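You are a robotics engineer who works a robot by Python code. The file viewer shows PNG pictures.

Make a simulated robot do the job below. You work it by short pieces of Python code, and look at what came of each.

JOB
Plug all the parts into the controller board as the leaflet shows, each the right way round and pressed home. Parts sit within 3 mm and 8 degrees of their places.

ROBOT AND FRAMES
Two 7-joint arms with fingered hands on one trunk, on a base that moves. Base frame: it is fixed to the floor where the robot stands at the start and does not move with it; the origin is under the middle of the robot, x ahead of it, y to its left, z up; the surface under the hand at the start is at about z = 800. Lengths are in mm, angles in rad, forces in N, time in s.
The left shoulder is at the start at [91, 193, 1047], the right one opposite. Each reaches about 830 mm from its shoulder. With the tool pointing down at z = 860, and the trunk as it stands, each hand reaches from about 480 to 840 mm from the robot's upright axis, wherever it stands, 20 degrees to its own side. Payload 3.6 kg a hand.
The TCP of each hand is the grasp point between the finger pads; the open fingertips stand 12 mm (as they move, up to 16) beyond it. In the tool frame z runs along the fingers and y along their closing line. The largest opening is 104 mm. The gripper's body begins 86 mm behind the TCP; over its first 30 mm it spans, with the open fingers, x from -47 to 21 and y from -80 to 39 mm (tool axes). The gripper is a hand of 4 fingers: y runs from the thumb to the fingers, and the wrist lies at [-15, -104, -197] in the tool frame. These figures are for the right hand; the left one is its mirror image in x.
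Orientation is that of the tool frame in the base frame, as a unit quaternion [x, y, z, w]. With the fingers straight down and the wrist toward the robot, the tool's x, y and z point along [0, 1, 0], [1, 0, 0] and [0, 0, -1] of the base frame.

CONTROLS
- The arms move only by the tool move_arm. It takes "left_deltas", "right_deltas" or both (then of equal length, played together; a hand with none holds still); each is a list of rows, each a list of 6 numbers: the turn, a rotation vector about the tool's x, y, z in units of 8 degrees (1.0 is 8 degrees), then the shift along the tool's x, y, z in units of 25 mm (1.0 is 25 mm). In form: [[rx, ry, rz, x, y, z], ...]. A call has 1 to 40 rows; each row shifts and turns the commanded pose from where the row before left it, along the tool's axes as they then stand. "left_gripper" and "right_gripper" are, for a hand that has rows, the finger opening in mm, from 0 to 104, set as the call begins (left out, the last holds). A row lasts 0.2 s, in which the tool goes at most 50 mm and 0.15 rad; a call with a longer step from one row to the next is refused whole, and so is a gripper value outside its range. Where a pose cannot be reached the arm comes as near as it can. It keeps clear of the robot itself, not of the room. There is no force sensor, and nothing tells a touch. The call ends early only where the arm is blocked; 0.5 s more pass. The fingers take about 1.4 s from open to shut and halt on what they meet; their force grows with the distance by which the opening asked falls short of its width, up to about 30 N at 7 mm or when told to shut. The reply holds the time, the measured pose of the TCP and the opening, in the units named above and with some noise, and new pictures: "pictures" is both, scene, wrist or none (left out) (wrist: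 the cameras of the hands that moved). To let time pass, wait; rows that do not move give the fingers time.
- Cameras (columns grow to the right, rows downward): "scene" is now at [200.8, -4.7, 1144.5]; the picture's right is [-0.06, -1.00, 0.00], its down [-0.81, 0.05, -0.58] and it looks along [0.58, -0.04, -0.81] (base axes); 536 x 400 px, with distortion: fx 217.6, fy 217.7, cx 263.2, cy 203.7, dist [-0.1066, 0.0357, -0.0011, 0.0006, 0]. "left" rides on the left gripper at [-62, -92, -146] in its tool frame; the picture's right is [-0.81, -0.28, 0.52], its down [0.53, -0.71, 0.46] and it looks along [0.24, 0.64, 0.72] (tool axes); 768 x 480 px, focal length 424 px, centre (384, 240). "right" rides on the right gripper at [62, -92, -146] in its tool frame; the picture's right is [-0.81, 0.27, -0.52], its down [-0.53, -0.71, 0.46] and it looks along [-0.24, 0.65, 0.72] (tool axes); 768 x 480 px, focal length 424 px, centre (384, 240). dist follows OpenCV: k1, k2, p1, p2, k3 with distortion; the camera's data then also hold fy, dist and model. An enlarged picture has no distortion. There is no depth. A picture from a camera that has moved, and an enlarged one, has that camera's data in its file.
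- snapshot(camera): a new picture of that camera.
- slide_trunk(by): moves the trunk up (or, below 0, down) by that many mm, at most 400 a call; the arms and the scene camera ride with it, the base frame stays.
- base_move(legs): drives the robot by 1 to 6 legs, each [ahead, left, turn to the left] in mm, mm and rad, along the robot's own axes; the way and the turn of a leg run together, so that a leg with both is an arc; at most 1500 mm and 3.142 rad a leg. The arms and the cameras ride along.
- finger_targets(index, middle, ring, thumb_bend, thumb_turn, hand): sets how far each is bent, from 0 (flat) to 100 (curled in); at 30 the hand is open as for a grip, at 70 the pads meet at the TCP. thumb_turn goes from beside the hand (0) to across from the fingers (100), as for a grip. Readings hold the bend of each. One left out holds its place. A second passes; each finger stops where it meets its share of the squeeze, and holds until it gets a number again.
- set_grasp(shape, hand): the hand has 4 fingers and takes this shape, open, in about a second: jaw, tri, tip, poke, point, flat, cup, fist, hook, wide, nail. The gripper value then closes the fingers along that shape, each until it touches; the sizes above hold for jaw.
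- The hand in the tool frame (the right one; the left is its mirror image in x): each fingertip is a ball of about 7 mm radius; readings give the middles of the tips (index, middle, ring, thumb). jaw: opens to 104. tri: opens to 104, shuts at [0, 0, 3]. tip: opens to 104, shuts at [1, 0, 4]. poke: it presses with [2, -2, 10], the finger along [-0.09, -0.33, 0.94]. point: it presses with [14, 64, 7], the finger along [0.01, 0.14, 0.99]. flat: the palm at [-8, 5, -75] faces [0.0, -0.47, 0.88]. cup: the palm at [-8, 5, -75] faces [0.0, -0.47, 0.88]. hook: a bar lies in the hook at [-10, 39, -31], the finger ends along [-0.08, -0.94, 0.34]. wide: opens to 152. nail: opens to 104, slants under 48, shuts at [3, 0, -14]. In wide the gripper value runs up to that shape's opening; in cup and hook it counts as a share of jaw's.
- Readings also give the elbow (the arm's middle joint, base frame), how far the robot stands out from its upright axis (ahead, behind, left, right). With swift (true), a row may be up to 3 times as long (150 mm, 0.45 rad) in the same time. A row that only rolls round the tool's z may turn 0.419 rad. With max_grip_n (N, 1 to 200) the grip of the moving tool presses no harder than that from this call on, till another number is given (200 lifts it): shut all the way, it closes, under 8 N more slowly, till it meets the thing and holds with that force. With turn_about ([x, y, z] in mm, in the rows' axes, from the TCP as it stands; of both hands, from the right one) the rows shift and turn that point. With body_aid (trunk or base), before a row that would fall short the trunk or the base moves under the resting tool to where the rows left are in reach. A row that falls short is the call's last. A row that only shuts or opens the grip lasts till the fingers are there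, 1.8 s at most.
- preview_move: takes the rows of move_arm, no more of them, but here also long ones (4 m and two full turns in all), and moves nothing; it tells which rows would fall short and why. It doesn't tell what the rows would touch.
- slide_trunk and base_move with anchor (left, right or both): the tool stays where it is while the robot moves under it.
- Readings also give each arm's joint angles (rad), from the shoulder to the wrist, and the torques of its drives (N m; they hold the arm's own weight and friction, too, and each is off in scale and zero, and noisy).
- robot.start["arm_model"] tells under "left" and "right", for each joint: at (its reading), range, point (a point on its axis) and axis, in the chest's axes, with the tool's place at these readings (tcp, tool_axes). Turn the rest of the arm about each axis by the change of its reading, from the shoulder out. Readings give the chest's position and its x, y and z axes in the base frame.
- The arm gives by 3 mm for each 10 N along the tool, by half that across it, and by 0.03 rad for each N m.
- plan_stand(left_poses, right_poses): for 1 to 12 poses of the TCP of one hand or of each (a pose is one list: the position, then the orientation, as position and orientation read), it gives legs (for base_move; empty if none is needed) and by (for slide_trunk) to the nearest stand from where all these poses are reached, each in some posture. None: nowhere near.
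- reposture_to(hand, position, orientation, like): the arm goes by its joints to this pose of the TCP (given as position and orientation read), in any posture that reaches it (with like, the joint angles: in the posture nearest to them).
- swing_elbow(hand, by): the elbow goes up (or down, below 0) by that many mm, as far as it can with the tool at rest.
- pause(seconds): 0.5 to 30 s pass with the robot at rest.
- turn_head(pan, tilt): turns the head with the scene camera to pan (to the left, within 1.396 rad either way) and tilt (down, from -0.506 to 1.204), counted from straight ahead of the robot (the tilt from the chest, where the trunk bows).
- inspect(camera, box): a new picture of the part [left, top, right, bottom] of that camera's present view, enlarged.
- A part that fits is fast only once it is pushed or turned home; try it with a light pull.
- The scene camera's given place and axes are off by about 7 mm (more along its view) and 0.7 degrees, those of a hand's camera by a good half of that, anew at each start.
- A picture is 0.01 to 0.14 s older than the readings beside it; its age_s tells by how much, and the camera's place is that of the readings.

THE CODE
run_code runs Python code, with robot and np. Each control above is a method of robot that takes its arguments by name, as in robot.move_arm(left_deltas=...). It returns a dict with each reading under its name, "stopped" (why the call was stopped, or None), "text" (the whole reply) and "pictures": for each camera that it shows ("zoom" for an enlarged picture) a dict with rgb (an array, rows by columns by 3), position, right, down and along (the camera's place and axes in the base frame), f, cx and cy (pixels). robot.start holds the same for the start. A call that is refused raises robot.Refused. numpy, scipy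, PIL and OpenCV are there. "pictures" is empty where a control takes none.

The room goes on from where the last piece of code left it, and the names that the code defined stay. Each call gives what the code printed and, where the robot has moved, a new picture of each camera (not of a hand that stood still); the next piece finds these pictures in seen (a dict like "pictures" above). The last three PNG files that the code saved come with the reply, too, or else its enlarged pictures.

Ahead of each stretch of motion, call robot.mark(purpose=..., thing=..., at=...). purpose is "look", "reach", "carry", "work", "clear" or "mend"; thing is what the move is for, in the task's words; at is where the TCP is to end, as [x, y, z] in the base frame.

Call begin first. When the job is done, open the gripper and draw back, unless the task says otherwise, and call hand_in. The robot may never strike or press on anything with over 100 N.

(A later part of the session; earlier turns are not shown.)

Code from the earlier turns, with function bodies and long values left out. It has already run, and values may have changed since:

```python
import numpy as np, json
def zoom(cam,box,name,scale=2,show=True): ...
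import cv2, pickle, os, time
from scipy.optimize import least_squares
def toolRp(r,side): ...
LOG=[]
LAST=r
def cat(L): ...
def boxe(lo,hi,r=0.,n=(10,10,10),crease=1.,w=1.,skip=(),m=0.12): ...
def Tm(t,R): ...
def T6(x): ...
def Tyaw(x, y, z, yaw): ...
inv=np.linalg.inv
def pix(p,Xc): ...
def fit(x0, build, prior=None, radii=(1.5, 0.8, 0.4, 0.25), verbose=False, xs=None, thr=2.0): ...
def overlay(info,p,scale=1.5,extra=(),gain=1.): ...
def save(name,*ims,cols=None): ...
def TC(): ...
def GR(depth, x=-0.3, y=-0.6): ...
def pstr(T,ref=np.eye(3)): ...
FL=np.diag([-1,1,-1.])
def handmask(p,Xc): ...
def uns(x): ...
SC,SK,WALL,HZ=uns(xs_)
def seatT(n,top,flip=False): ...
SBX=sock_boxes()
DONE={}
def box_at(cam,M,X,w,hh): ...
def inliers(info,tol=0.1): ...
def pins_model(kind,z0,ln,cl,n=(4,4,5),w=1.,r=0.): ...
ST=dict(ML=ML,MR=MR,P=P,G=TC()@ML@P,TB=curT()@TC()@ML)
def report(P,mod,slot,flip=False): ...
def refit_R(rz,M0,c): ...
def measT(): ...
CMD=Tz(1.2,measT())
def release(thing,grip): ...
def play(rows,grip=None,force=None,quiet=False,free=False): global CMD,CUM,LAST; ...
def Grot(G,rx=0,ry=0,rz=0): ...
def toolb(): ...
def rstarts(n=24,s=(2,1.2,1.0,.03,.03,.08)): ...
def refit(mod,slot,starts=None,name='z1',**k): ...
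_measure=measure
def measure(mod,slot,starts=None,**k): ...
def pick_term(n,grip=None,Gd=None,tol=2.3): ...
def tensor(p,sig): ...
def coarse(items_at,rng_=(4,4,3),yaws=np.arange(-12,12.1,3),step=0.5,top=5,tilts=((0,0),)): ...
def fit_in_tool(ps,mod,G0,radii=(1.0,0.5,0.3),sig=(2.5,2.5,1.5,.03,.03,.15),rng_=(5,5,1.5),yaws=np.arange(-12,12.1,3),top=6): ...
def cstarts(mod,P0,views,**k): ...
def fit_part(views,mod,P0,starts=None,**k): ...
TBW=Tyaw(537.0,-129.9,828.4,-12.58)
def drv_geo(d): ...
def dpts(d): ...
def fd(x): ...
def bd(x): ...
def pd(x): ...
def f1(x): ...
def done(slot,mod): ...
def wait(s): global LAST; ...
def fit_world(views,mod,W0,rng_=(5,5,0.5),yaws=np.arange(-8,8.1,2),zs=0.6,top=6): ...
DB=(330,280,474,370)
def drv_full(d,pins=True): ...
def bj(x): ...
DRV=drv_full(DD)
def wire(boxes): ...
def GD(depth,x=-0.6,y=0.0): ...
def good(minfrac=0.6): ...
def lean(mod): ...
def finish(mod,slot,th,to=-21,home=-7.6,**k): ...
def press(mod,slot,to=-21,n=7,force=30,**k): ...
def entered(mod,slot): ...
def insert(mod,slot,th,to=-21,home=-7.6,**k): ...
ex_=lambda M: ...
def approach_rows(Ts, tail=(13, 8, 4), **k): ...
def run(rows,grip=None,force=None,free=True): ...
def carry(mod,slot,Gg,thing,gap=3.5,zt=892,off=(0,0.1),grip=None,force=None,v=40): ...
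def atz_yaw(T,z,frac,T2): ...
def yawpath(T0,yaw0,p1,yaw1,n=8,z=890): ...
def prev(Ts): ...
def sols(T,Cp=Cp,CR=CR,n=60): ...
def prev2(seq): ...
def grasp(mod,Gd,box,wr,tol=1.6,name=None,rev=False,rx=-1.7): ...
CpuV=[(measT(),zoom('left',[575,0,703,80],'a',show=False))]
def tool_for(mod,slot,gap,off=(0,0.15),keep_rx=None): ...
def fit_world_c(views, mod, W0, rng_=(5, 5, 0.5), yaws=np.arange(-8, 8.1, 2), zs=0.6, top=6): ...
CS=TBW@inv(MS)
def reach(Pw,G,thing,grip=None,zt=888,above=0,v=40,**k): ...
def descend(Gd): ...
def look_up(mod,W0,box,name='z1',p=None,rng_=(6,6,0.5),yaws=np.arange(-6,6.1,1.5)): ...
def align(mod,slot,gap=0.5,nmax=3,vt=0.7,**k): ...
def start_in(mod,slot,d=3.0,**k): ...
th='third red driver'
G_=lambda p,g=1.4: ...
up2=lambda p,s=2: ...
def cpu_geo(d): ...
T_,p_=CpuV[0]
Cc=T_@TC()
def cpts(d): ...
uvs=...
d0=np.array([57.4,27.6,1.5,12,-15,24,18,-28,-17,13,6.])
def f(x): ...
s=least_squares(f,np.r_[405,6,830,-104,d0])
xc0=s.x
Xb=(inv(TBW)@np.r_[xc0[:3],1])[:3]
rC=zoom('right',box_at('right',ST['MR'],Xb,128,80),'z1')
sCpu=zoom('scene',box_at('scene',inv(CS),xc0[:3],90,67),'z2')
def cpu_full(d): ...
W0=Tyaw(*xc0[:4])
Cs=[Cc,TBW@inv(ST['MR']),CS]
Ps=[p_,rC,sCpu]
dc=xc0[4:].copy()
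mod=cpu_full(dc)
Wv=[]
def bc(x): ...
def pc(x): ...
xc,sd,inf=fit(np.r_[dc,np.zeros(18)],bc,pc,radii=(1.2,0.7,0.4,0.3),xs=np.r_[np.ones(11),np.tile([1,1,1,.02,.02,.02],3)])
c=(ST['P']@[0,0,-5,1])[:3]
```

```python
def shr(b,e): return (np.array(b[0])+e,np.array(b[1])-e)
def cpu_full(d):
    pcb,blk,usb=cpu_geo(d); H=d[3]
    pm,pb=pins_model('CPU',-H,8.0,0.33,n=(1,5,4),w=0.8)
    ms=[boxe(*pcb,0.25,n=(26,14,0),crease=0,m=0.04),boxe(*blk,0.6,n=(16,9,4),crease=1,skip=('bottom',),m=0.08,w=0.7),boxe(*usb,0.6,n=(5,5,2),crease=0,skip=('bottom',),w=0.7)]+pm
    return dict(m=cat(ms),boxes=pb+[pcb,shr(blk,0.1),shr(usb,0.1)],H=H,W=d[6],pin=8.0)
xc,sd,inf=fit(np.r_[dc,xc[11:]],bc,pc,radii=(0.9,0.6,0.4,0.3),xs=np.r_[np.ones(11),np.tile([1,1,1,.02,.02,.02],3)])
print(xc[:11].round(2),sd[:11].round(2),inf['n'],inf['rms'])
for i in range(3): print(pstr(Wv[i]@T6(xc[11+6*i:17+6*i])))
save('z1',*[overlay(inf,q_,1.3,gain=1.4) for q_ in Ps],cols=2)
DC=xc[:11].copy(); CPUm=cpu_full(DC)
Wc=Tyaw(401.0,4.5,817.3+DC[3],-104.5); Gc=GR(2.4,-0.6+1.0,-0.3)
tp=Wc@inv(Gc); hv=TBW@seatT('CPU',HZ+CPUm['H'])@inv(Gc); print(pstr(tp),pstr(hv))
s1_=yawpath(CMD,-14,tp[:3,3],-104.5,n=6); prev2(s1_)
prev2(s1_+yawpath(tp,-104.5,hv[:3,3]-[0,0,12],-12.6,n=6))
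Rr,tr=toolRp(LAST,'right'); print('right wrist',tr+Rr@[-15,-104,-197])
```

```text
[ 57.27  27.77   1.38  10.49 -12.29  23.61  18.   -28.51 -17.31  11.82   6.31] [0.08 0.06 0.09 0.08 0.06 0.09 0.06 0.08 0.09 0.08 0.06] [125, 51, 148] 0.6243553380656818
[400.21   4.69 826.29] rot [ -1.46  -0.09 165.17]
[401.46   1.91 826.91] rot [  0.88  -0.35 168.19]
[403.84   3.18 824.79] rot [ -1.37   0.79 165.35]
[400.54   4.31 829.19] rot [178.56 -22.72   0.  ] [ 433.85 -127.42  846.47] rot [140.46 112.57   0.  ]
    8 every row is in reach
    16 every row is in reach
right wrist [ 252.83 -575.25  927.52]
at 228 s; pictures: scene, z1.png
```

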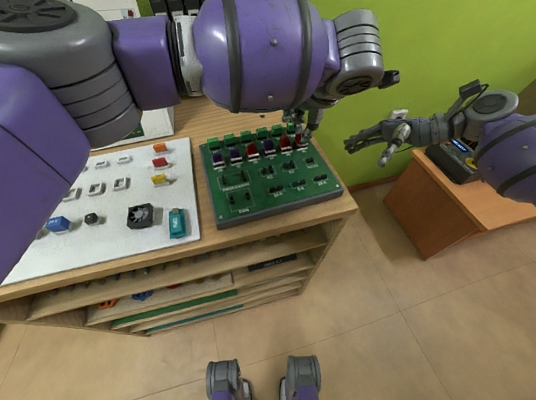

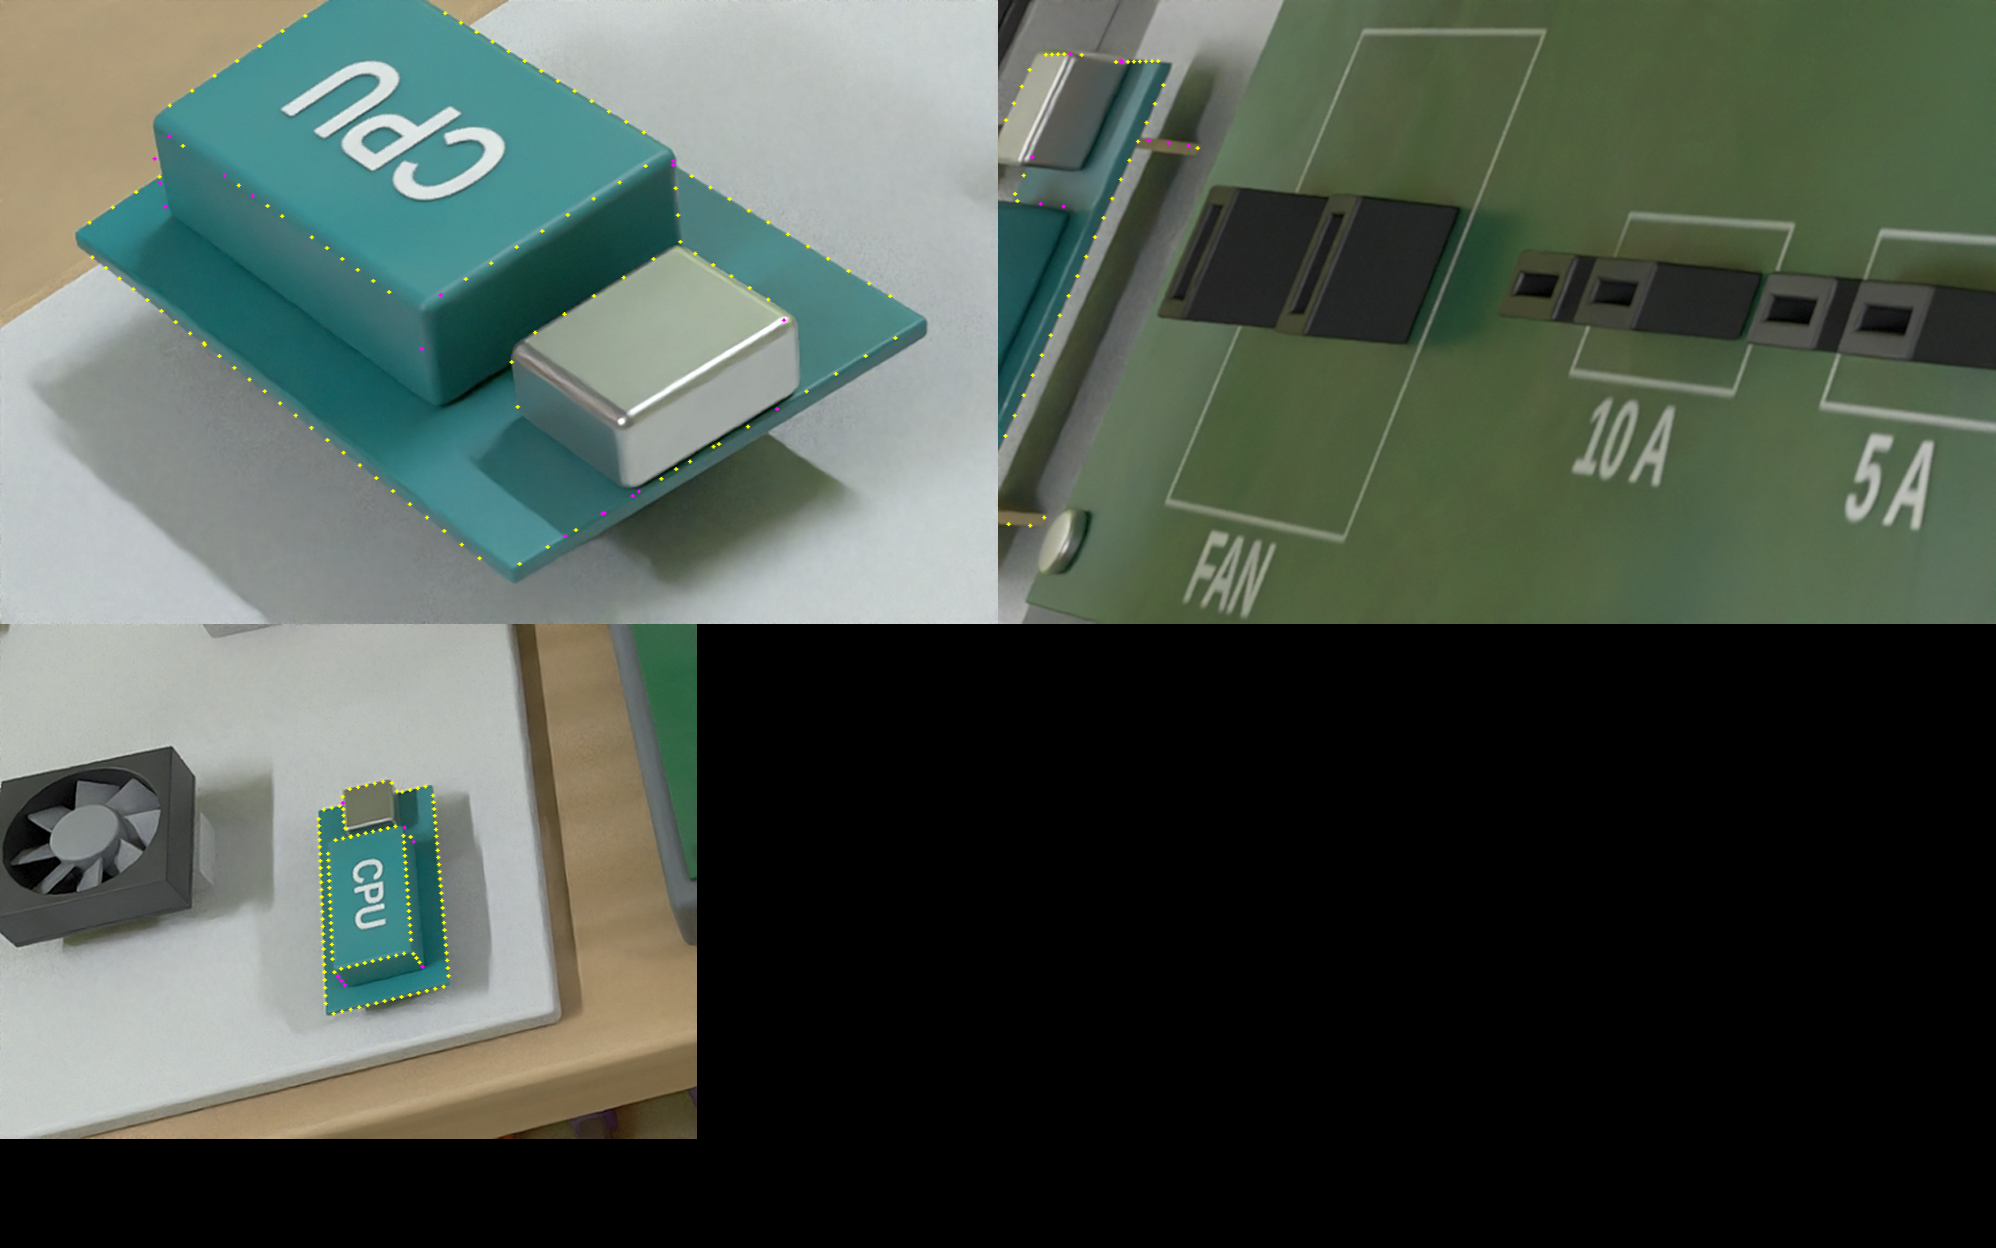

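```python
done('J6',DRV); release(th,32); th='CPU module'
Wc=Tyaw(400.8,4.3,827.3,-104.6)
reach(Wc,Gc,th,grip=30,zt=892,above=18)
sn=robot.snapshot(camera='left')['pictures']['left']
CB_=(300,235,524,375)
p=zoom('left',CB_,'a',show=False)
G,sd,inf=fit_in_tool([p],CPUm,inv(measT())@Wc,sig=(4,4,1.5,.01,.01,.15),rng_=(5,5,1.5),yaws=np.arange(-4.5,4.6,1.5),top=8,radii=(0.7,0.4,0.25))
print(pstr(G,FL),inf['n'],inf['rms'],inliers(inf),'world',pstr(measT()@G)); ST['G']=G; CpuV.append((measT(),p))
save('z1',overlay(inf,p,1.6,gain=1.4))
```

```text
t 233.1 rows 18 stop None pos [399.3   3.7 844.3] act-cmd [-1.  -0.4 -2.4] [-0.12 -0.36  0.28] w 29.4 tips [0.5, 21.9, 3.9] [0.3, -23.0, 2.7] tq [8.03, 0.04, 5.69]
[ 0.27 -0.99 18.92] rot [ 0.04 -0.27 -0.  ] [83] 0.4477824156315016 52.637620796084335 world [399.92   4.6  825.41] rot [ -0.15   0.11 165.68]
at 233 s; pictures: scene, left, z1.png
```

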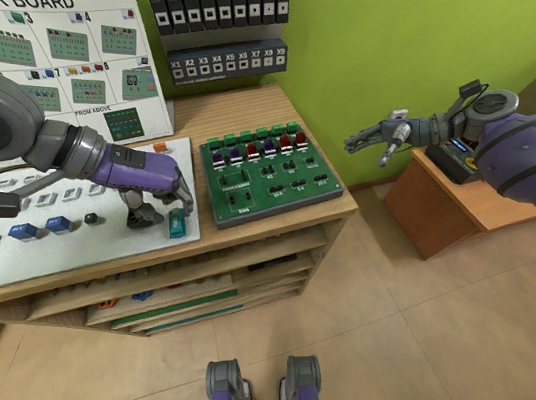

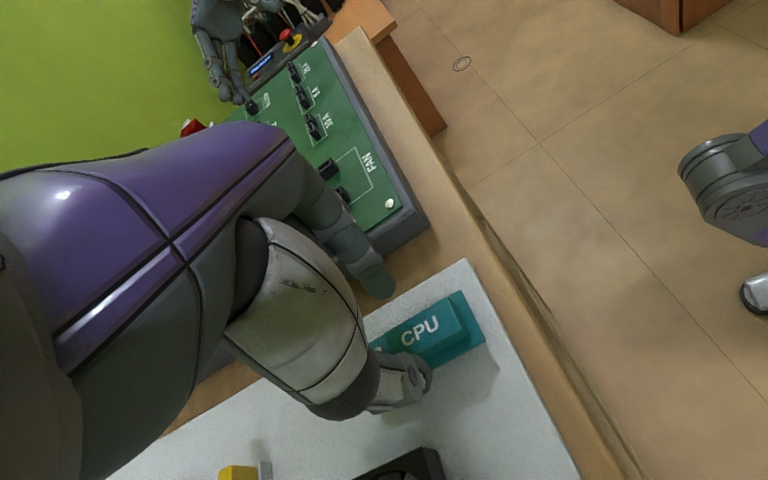

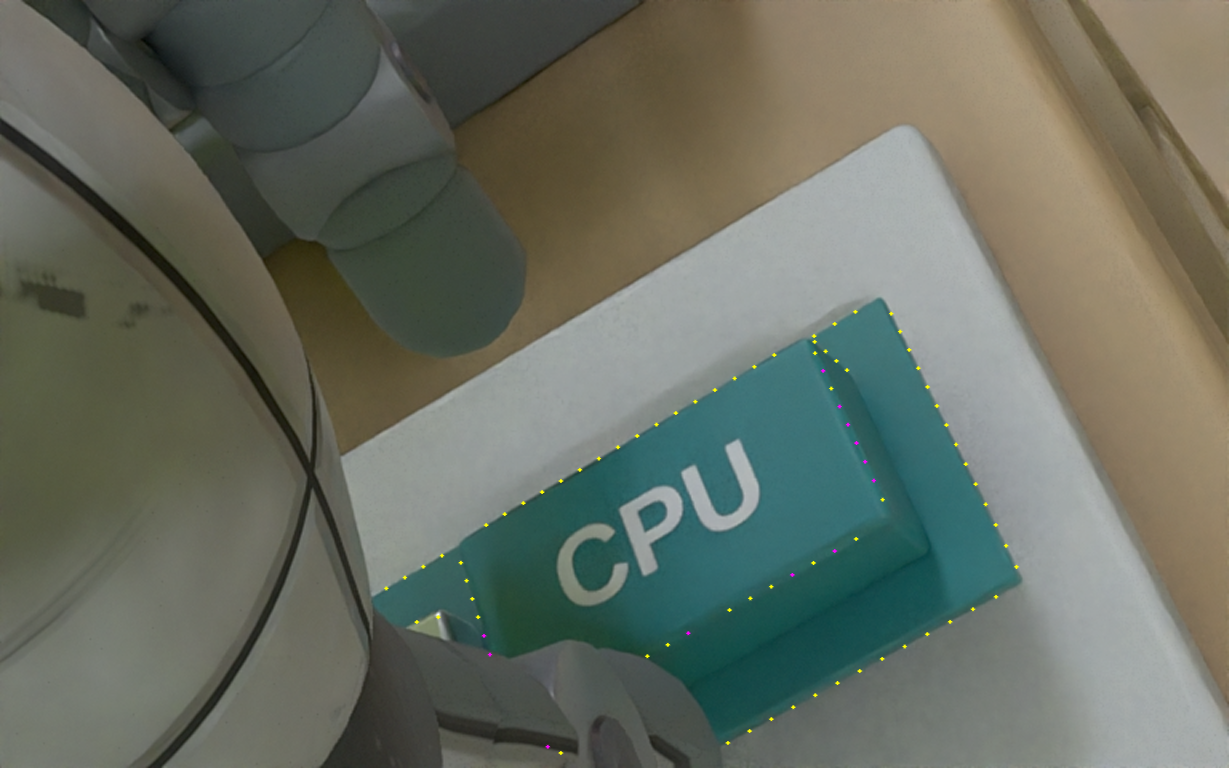

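```python
Gd=Grot(GR(3.0,0.4,-0.5),rx=-2)
descend(Gd)
CB_=(320,245,512,365)
p=zoom('left',CB_,'a',show=False)
G,sd,inf=fit_in_tool([p],CPUm,Gd,sig=(3,3,1.5,.01,.01,.1),rng_=(3,3,1.5),yaws=np.arange(-3,3.1,1.5),top=8,radii=(0.7,0.4,0.25))
print(pstr(G,FL),sd.round(2),inf['n'],inf['rms'],inliers(inf),'world',pstr(measT()@G)); ST['G']=G; CpuV.append((measT(),p))
save('z1',overlay(inf,p,1.4,gain=1.4))
sCpu2=zoom('scene',box_at('scene',inv(CS),[401,4,830],90,67),'z2')
rC2=zoom('right',box_at('right',ST['MR'],Xb,128,80),'z3',scale=1.3)
```

```text
t 234.4 rows 5 stop None pos [400.    3.9 826.8] act-cmd [-0.1 -0.6 -1.6] [0.22 0.09 0.28] w 29.4 tips [0.5, 21.9, 3.9] [0.3, -23.0, 2.7] tq [8.06, 0.97, 5.8]
[ 0.62 -0.2   0.96] rot [-1.6   0.28 -0.02] [0.06 0.15 0.25 0.   0.   0.  ] [72] 0.45186574182669687 45.831488588035675 world [400.68   3.91 825.82] rot [ -0.16   0.33 165.7 ]
at 234 s; pictures: scene, left, z1.png, z2.png, z3.png
```

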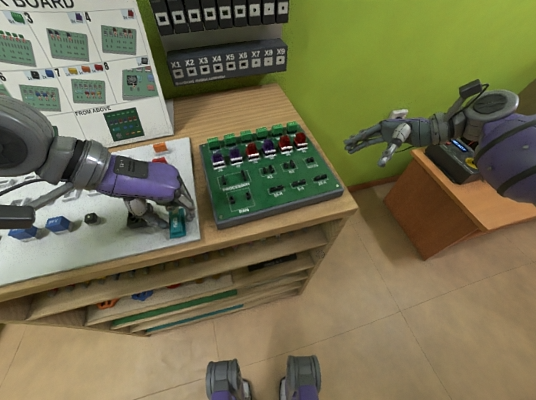

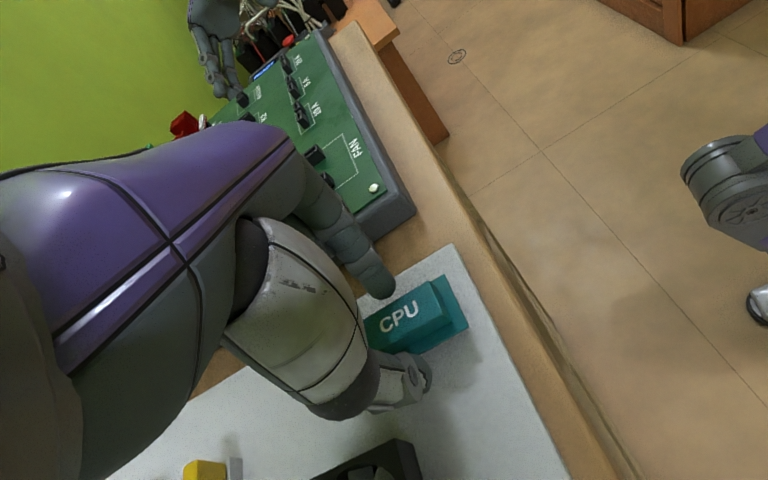

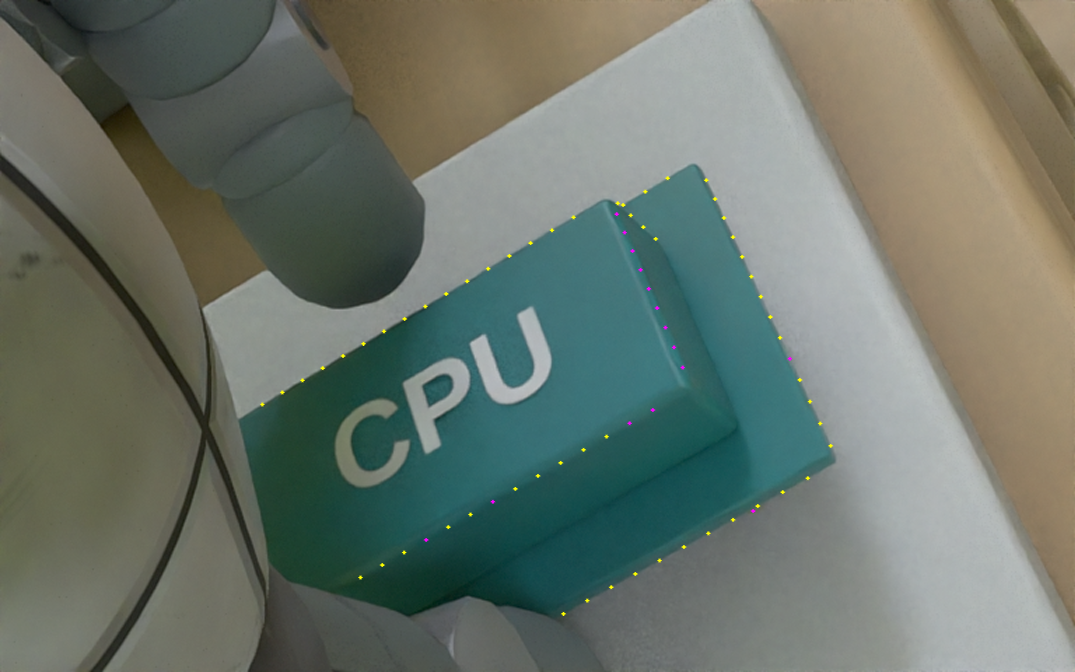

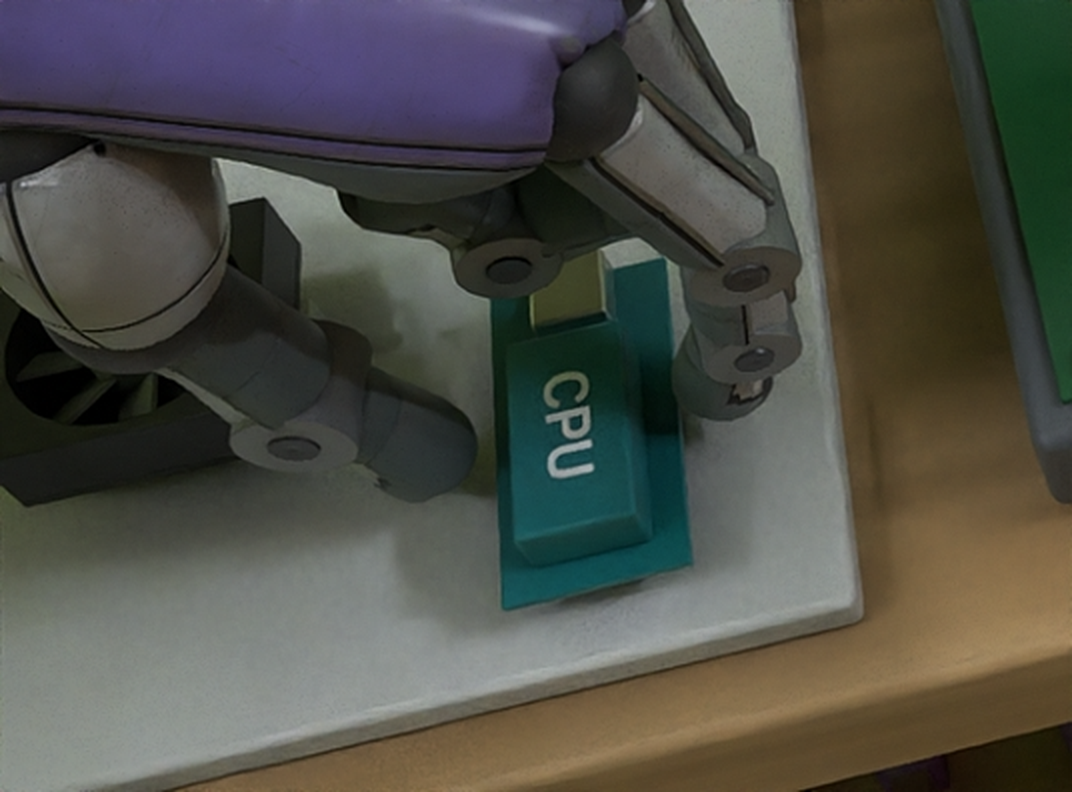

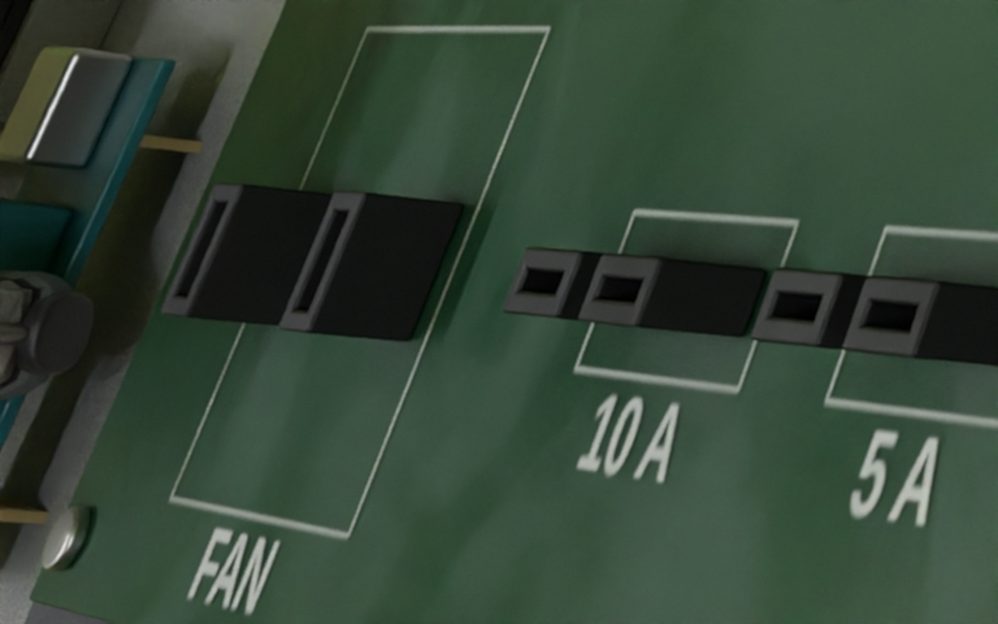

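```python
Cr=TBW@inv(ST['MR']); Wr,i_=fit_world_c([(Cr,rC2)],CPUm,Tyaw(401.4,1.9,826.9,-104.3),rng_=(3,3,2),yaws=np.arange(-1,1.1,1),zs=1)
Mt_=inv(Cr)@Wr@inv(G)
def balls(im,p,Mt,scale,tips=None,rad=7.):
    for t in tips or (LAST['left_fingertips'][0],LAST['left_fingertips'][3]):
        c=(Mt@np.r_[t,1])[:3]; uv=pix(p,c[None])[0]; cv2.circle(im,tuple(int((v+.5)*scale) for v in uv),int(rad*p['f']/c[2]*scale),(255,0,255),1,cv2.LINE_AA)
    return im
im=overlay(i_,rC2,3,extra=[(inv(Cr)@Wr,wire(CPUm['boxes']),(0,255,255))],gain=1.6); balls(im,rC2,Mt_,3); 
Ws,i2=fit_world_c([(CS,sCpu2)],CPUm,Tyaw(401,3,826,-104.3),rng_=(6,6,2),yaws=np.arange(-1,1.1,1),zs=1)
im2=overlay(i2,sCpu2,2.5,gain=1.6); balls(im2,sCpu2,inv(CS)@Ws@inv(G),2.5)
im3=overlay(inf,p,1.4,gain=1.4); balls(im3,p,inv(TC()),1.4)
save('z1',im[:,:700],im2[200:900,300:1100],im3,cols=3)
```

```text
[401.63   1.01 827.09] -103.1 32.5 [53]
[403.72   2.91 825.28] -104.4 87.6 [145]
at 234 s; pictures: none, as the robot has not moved
```

```python
save('z1',im[:,:700]); save('z2',im2[200:900,300:1100]); save('z3',im3)
```

```text
at 234 s; pictures: z1.png, z2.png, z3.png
```

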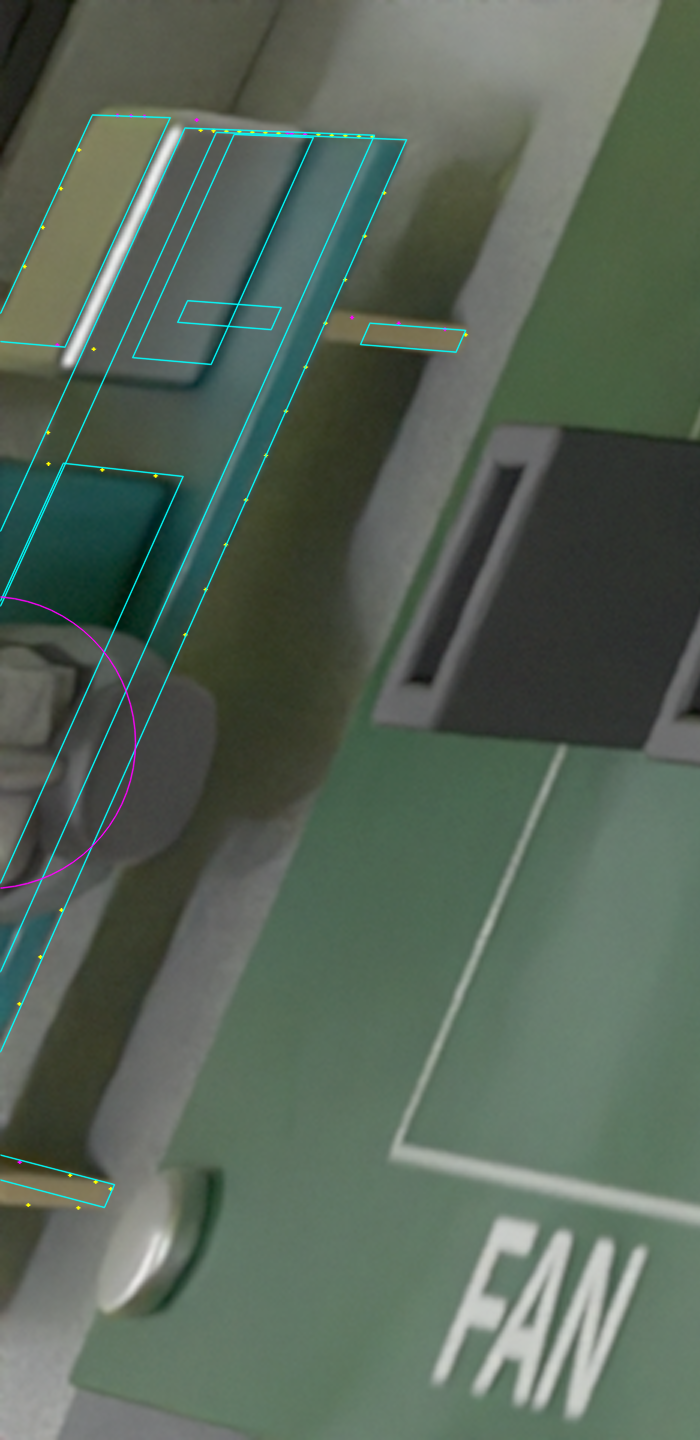

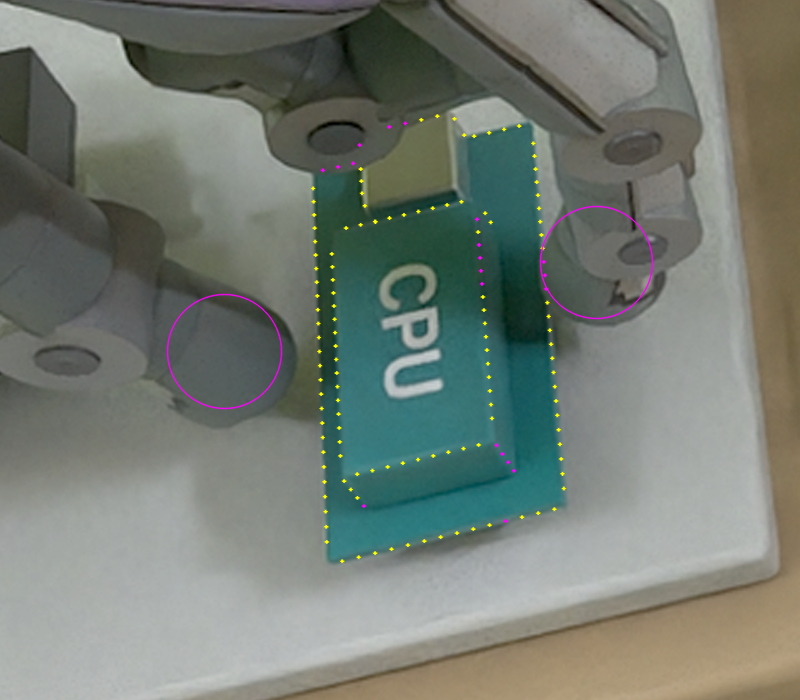

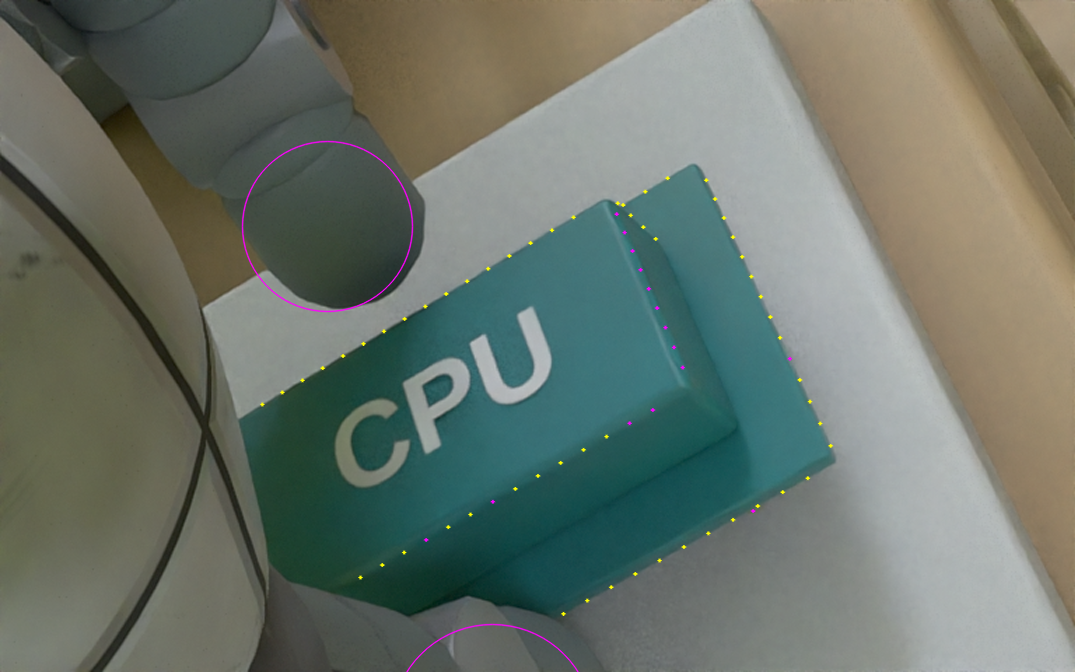

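```python
play([[0]*6],grip=0,force=7)
p=zoom('left',CB_,'a',show=False)
G,sd,inf=fit_in_tool([p],CPUm,G,sig=(3,3,1.5,.03,.03,.1),rng_=(3,3,1.5),yaws=np.arange(-4.5,4.6,1.5),top=8,radii=(0.7,0.4,0.25))
print(pstr(G,FL),sd.round(2),inf['n'],inf['rms'],inliers(inf),'world',pstr(measT()@G)); ST['G']=G
save('z1',overlay(inf,p,1.2,gain=1.4))
sCpu3=zoom('scene',box_at('scene',inv(CS),[401,4,830],90,67),'z2')
rC3=zoom('right',(0,100,128,180) if False else box_at('right',ST['MR'],Xb,128,80),'a',show=False); save('z3',cv2.resize(G_(rC3,1.6)[:,:260],None,fx=2,fy=2))
```

```text
t 235.5 rows 1 stop None pos [400.1   3.9 827.2] act-cmd [ 0.  -0.4 -0.9] [0.22 0.07 0.24] w 15.8 tips [0.1, 13.8, 3.1] [0.3, -14.4, 3.8] tq [7.51, 0.92, 5.53]
[0.44 0.33 1.27] rot [-1.4  -0.62 -1.1 ] [0.06 0.16 0.27 0.   0.   0.  ] [69] 0.6082876908823472 42.132332198476135 world [400.46   3.44 825.93] rot [  1.11   0.43 164.61]
at 236 s; pictures: scene, left, z1.png, z2.png, z3.png
```

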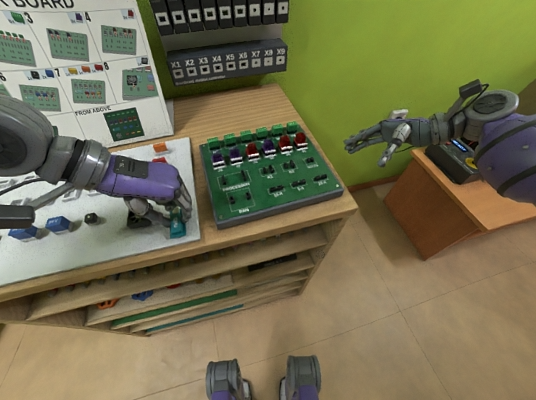

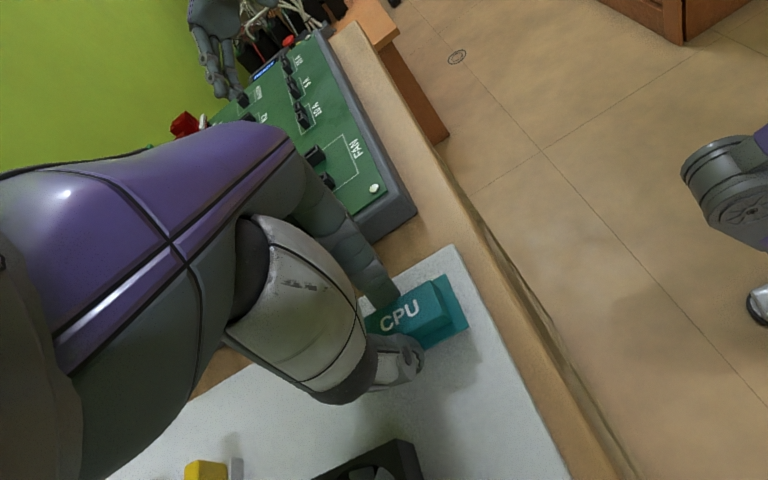

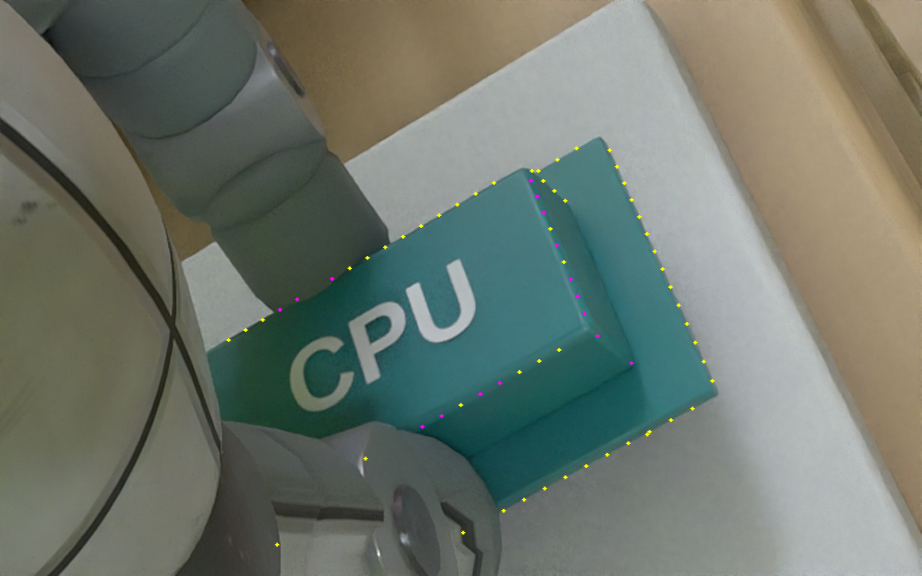

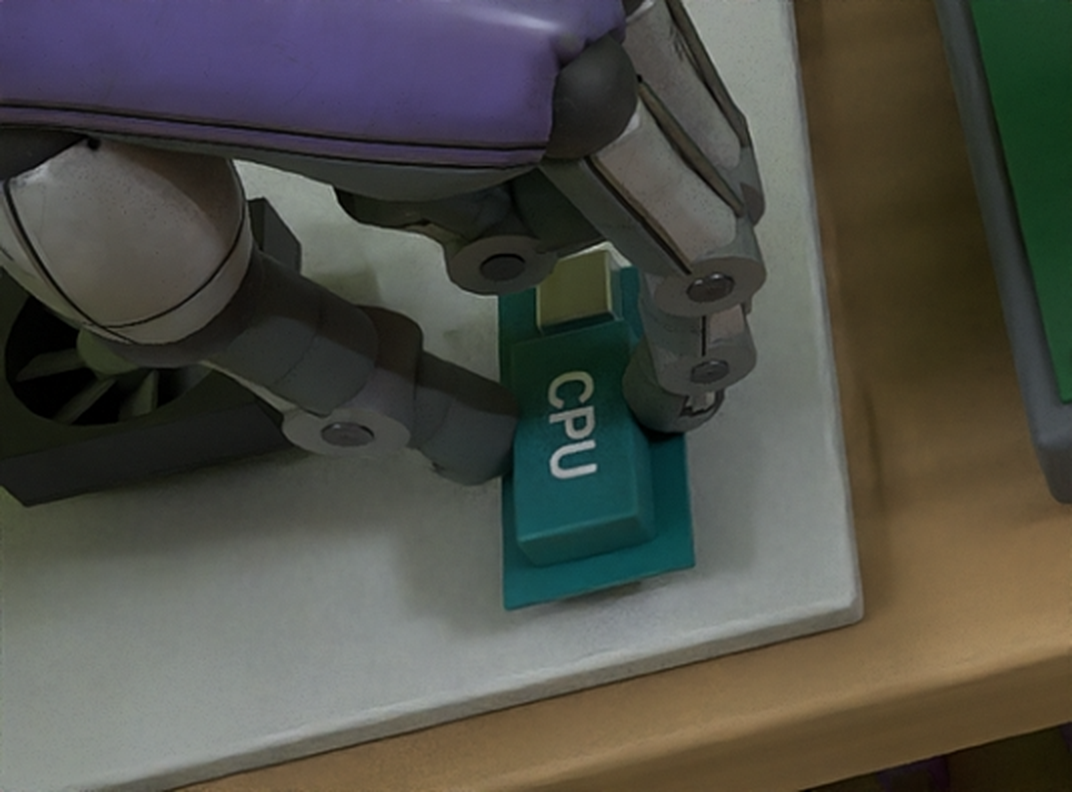

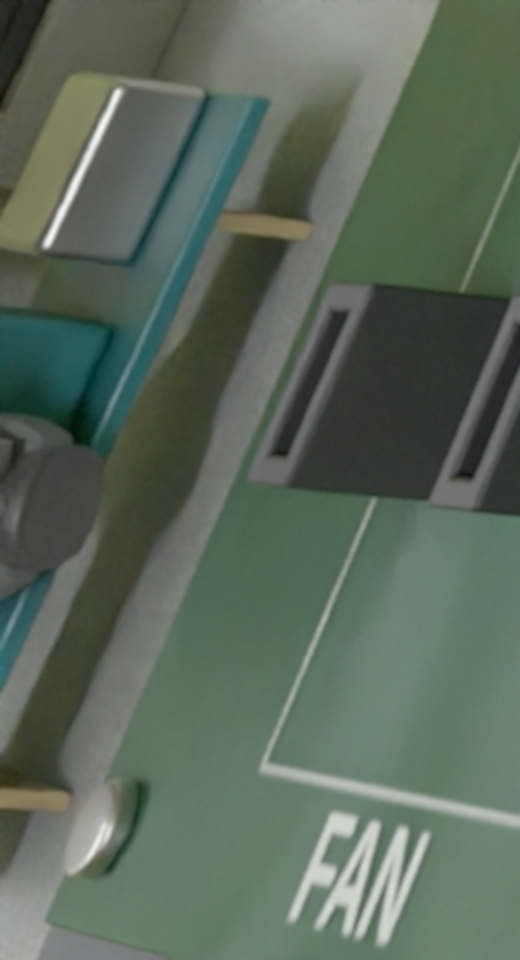

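```python
play([[0]*6],grip=0,force=20)
p=zoom('left',CB_,'a',show=False)
G,sd,inf=fit_in_tool([p],CPUm,G,sig=(3,3,1.5,.03,.03,.1),rng_=(2,2,1.5),yaws=np.arange(-3,3.1,1.5),top=8,radii=(0.7,0.4,0.25))
print(pstr(G,FL),sd.round(2),inf['n'],inf['rms'],inliers(inf),'world',pstr(measT()@G)); ST['G']=G
save('z1',overlay(inf,p,1.2,gain=1.4))
```

```text
t 236.2 rows 1 stop None pos [400.    3.9 827.2] act-cmd [-0.1 -0.4 -0.9] [0.21 0.07 0.24] w 14.2 tips [0.1, 13.8, 3.1] [0.0, -12.9, 2.0] tq [7.74, 1.33, 5.46]
[0.45 0.99 0.97] rot [-2.86 -0.08 -0.59] [0.08 0.18 0.32 0.01 0.   0.  ] [58] 0.6006160183344843 40.12073146220718 world [400.21   2.8  826.26] rot [  0.07  -1.56 165.12]
at 236 s; pictures: scene, z1.png
```

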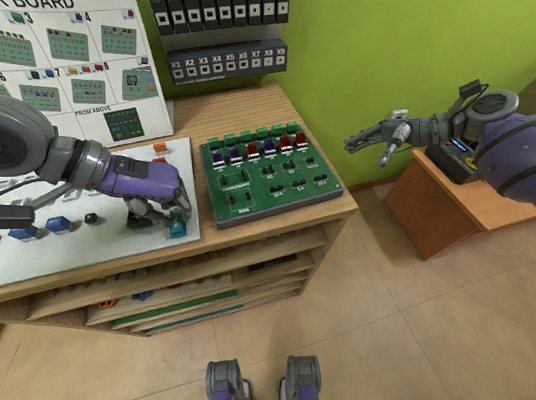

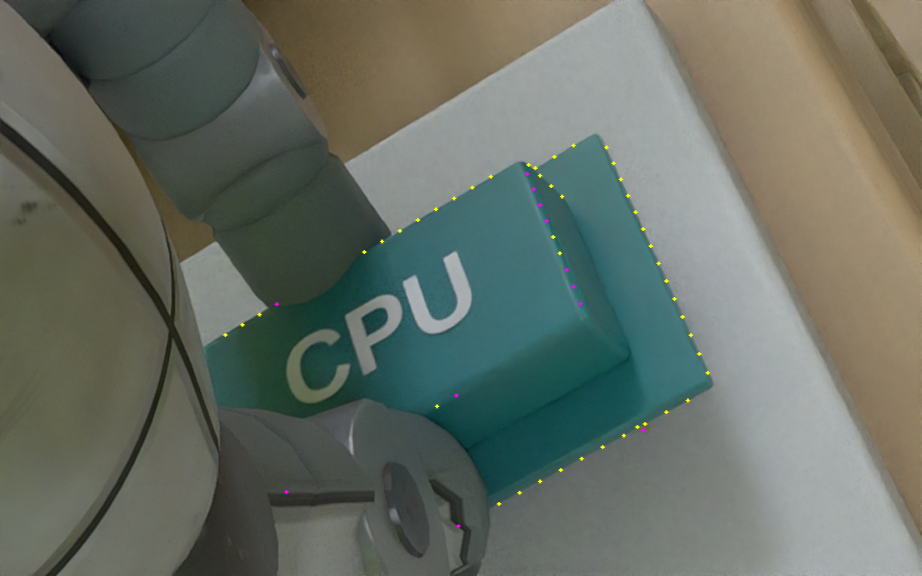

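```python
Gg=Grot(GR(2.9,0.3,1.0),-3.0,0,-0.6)
carry(CPUm,'CPU',Gg,th,gap=3.5,grip=0,force=20,zt=885,v=34)
sn=robot.snapshot(camera='left')['pictures']['left']
KC=dict(wbox=(384,120,768,400),lbox=(330,260,490,360),radii=(1.2,0.6,0.3),rw=160)
e=_measure(CPUm,'CPU','grid',**KC)
```

```text
t 240.2 rows 18 stop None pos [ 433.8 -126.7  857.5] act-cmd [1.2 0.4 0.1] [ 0.26  0.05 -0.2 ] w 13.6 tips [0.1, 13.8, 3.1] [-1.7, -12.3, 1.5] tq [13.5, -0.43, 6.21]
 L [455, 35] 0.52 R [248] 0.91 part [63, 111] 0.79 inl [98.7, 95.0, 91.9] | in tool [0.04 0.62 0.93] rot [-2.9   0.46  0.29] | tool [  20.5  -102.62   30.43] rot [-2.88  0.13 -0.41]
 pin tips vs slots [[0.04, 0.99, 3.18], [0.04, 1.49, 2.79]] rot [-0.02  0.57  0.72]
at 240 s; pictures: scene, left, z1.png
```

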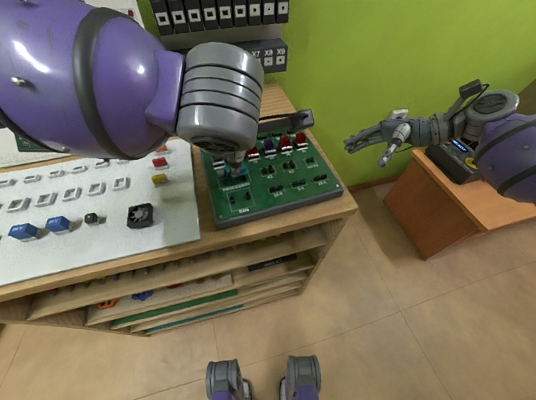

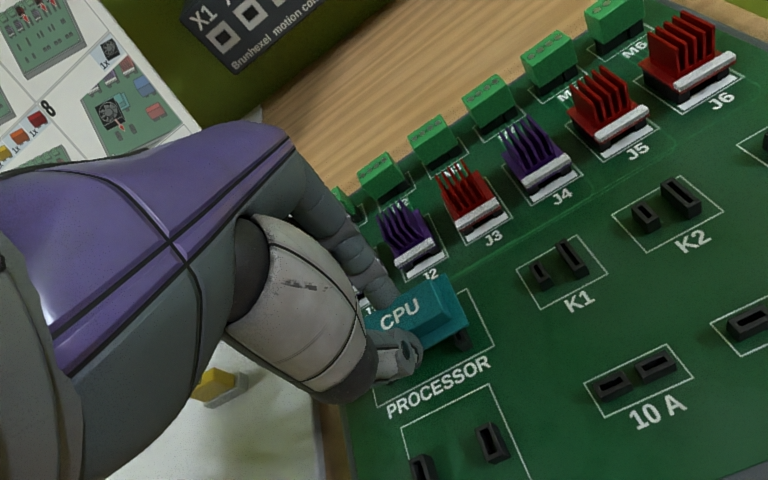

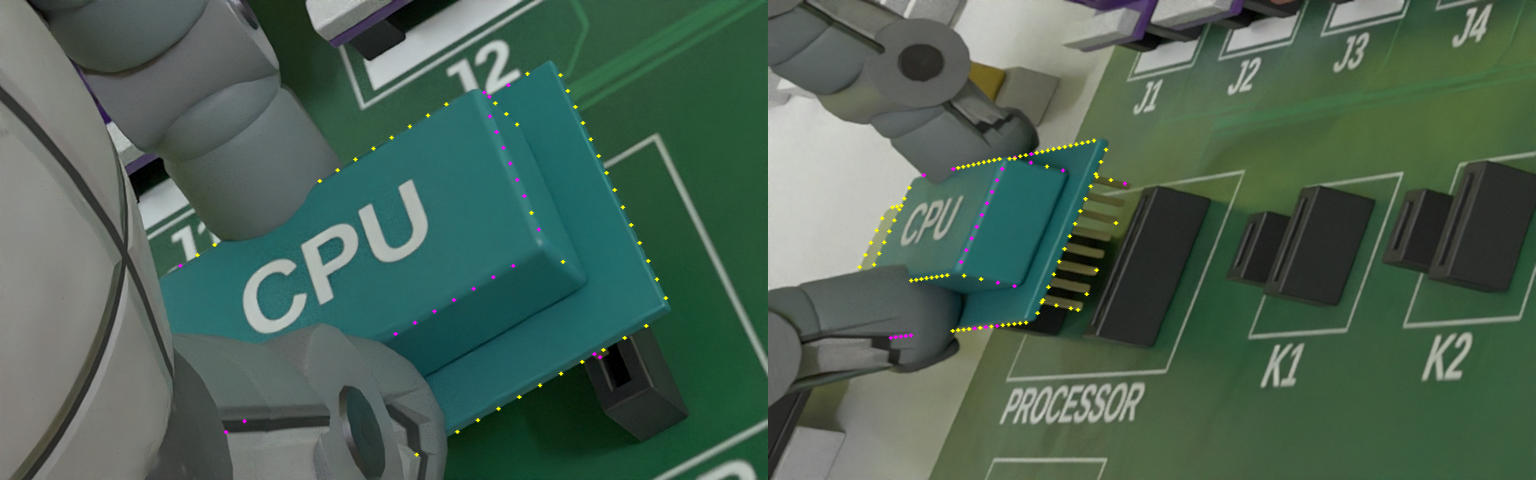

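```python
def cpu_full(d):
    pcb,blk,usb=cpu_geo(d); H=d[3]; pw,pp,pl,rb=d[11:15]
    ms=[boxe(*pcb,0.25,n=(26,16,0),crease=0,m=0.04),boxe(*blk,rb,n=(16,9,4),crease=0,skip=('bottom',),m=0.08,w=0.7),boxe(*usb,0.6,n=(5,5,2),crease=0,skip=('bottom',),w=0.7)]
    bx=[]
    for sx,n_,pt in ((-19.84,6,2.57),(19.84,8,pp)):
        for j in range(n_):
            cy=(j-(n_-1)/2)*pt; b=([sx-pw/2,cy-pw/2,-H-pl],[sx+pw/2,cy+pw/2,-H]); bx.append(b)
            if sx>0: ms.append(boxe(*b,0.,n=(1,1,3),crease=0,m=0.2,w=0.8))
    return dict(m=cat(ms),boxes=bx+[pcb,shr(blk,0.15),shr(usb,0.1)],H=H,W=d[6],pin=pl,solid=[pcb,blk,usb])
rz2=zoom('right',box_at('right',ST['MR'],(ST['P']@[10,0,-12,1])[:3],128,80),'a',show=False)
MR2,iR2=refit_R(rz2,ST['MR'],np.r_[SC[12],0]); print(iR2['n'],iR2['rms'],pstr(inv(MR2)),pstr(inv(ST['MR'])))
P0=ST['P'].copy(); ob=SBX+[b for n,bx in DONE.items() for b in bx]
oth=[(CpuV[0][1],inv(Cs[0])@Wv[0]@T6(xc[11:17]),None),(sCpu,inv(CS)@Wv[2]@T6(xc[23:29]),None),(CpuV[1][1],inv(TC())@Grot(Tm([0.27,-0.99,18.92],FL),0,-0.27,0),handmask)]
def bc2(x):
    mod=cpu_full(x[:15]); P=P0@T6(x[15:21])
    L=[dict(p=q,m=mod['m'],boxes=mod['boxes'],M=M@P,mask=mk_,occ=[(inv(M),ob)]) for q,M,mk_ in ((ST['lh'],ST['ML'],handmask),(rz2,MR2,None))]
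    return L+[dict(p=q,m=mod['m'],boxes=mod['boxes'],M=M@T6(x[21+6*i:27+6*i]),mask=mk_) for i,(q,M,mk_) in enumerate(oth)]
d1=np.r_[DC,1.03,2.68,8.0,0.7]
def pc2(x): return np.r_[(x[:15]-np.r_[57.4,27.6,1.5,d1[3:]])/[.1,.1,.1,1,1,1,1,1,1,1,1,.03,.03,.1,.1],x[15:]/np.tile([3,3,3,.03,.03,.03],4)]
x2,sd,inf=fit(np.r_[d1,np.zeros(24)],bc2,pc2,radii=(0.7,0.5,0.3,0.25),xs=np.r_[np.ones(15),np.tile([1,1,1,.02,.02,.02],4)])
print(x2[:15].round(2),sd[:21].round(2),inf['n'],inf['rms'])
DC2=x2[:15].copy(); CPUm=cpu_full(DC2); report(P0@T6(x2[15:21]),CPUm,'CPU')
save('z1',overlay(inf,rz2,1.8,gain=1.4)); save('z2',overlay(inf,ST['lh'],1.3,gain=1.4))
```

```text
[146] 0.8551236548743986 [ 419.01 -154.57  138.13] rot [-146.57    3.63   46.73] [ 419.03 -154.7   138.42] rot [-146.57    3.63   46.67]
[ 57.27  27.74   1.42  10.56 -12.13  23.6   17.71 -29.02 -17.58  11.72   6.05   1.06   2.69   8.05   0.7 ] [0.08 0.05 0.06 0.06 0.08 0.06 0.07 0.12 0.09 0.07 0.06 0.02 0.01 0.04 0.09 0.05 0.03 0.04 0.   0.   0.  ] [47, 133, 93, 122, 67] 0.5865271576652772
 pin tips vs slots [[0.02, 1.21, 3.2], [0.02, 1.58, 2.73]] rot [0.16 0.67 0.53]
at 240 s; pictures: z1.png, z2.png
```

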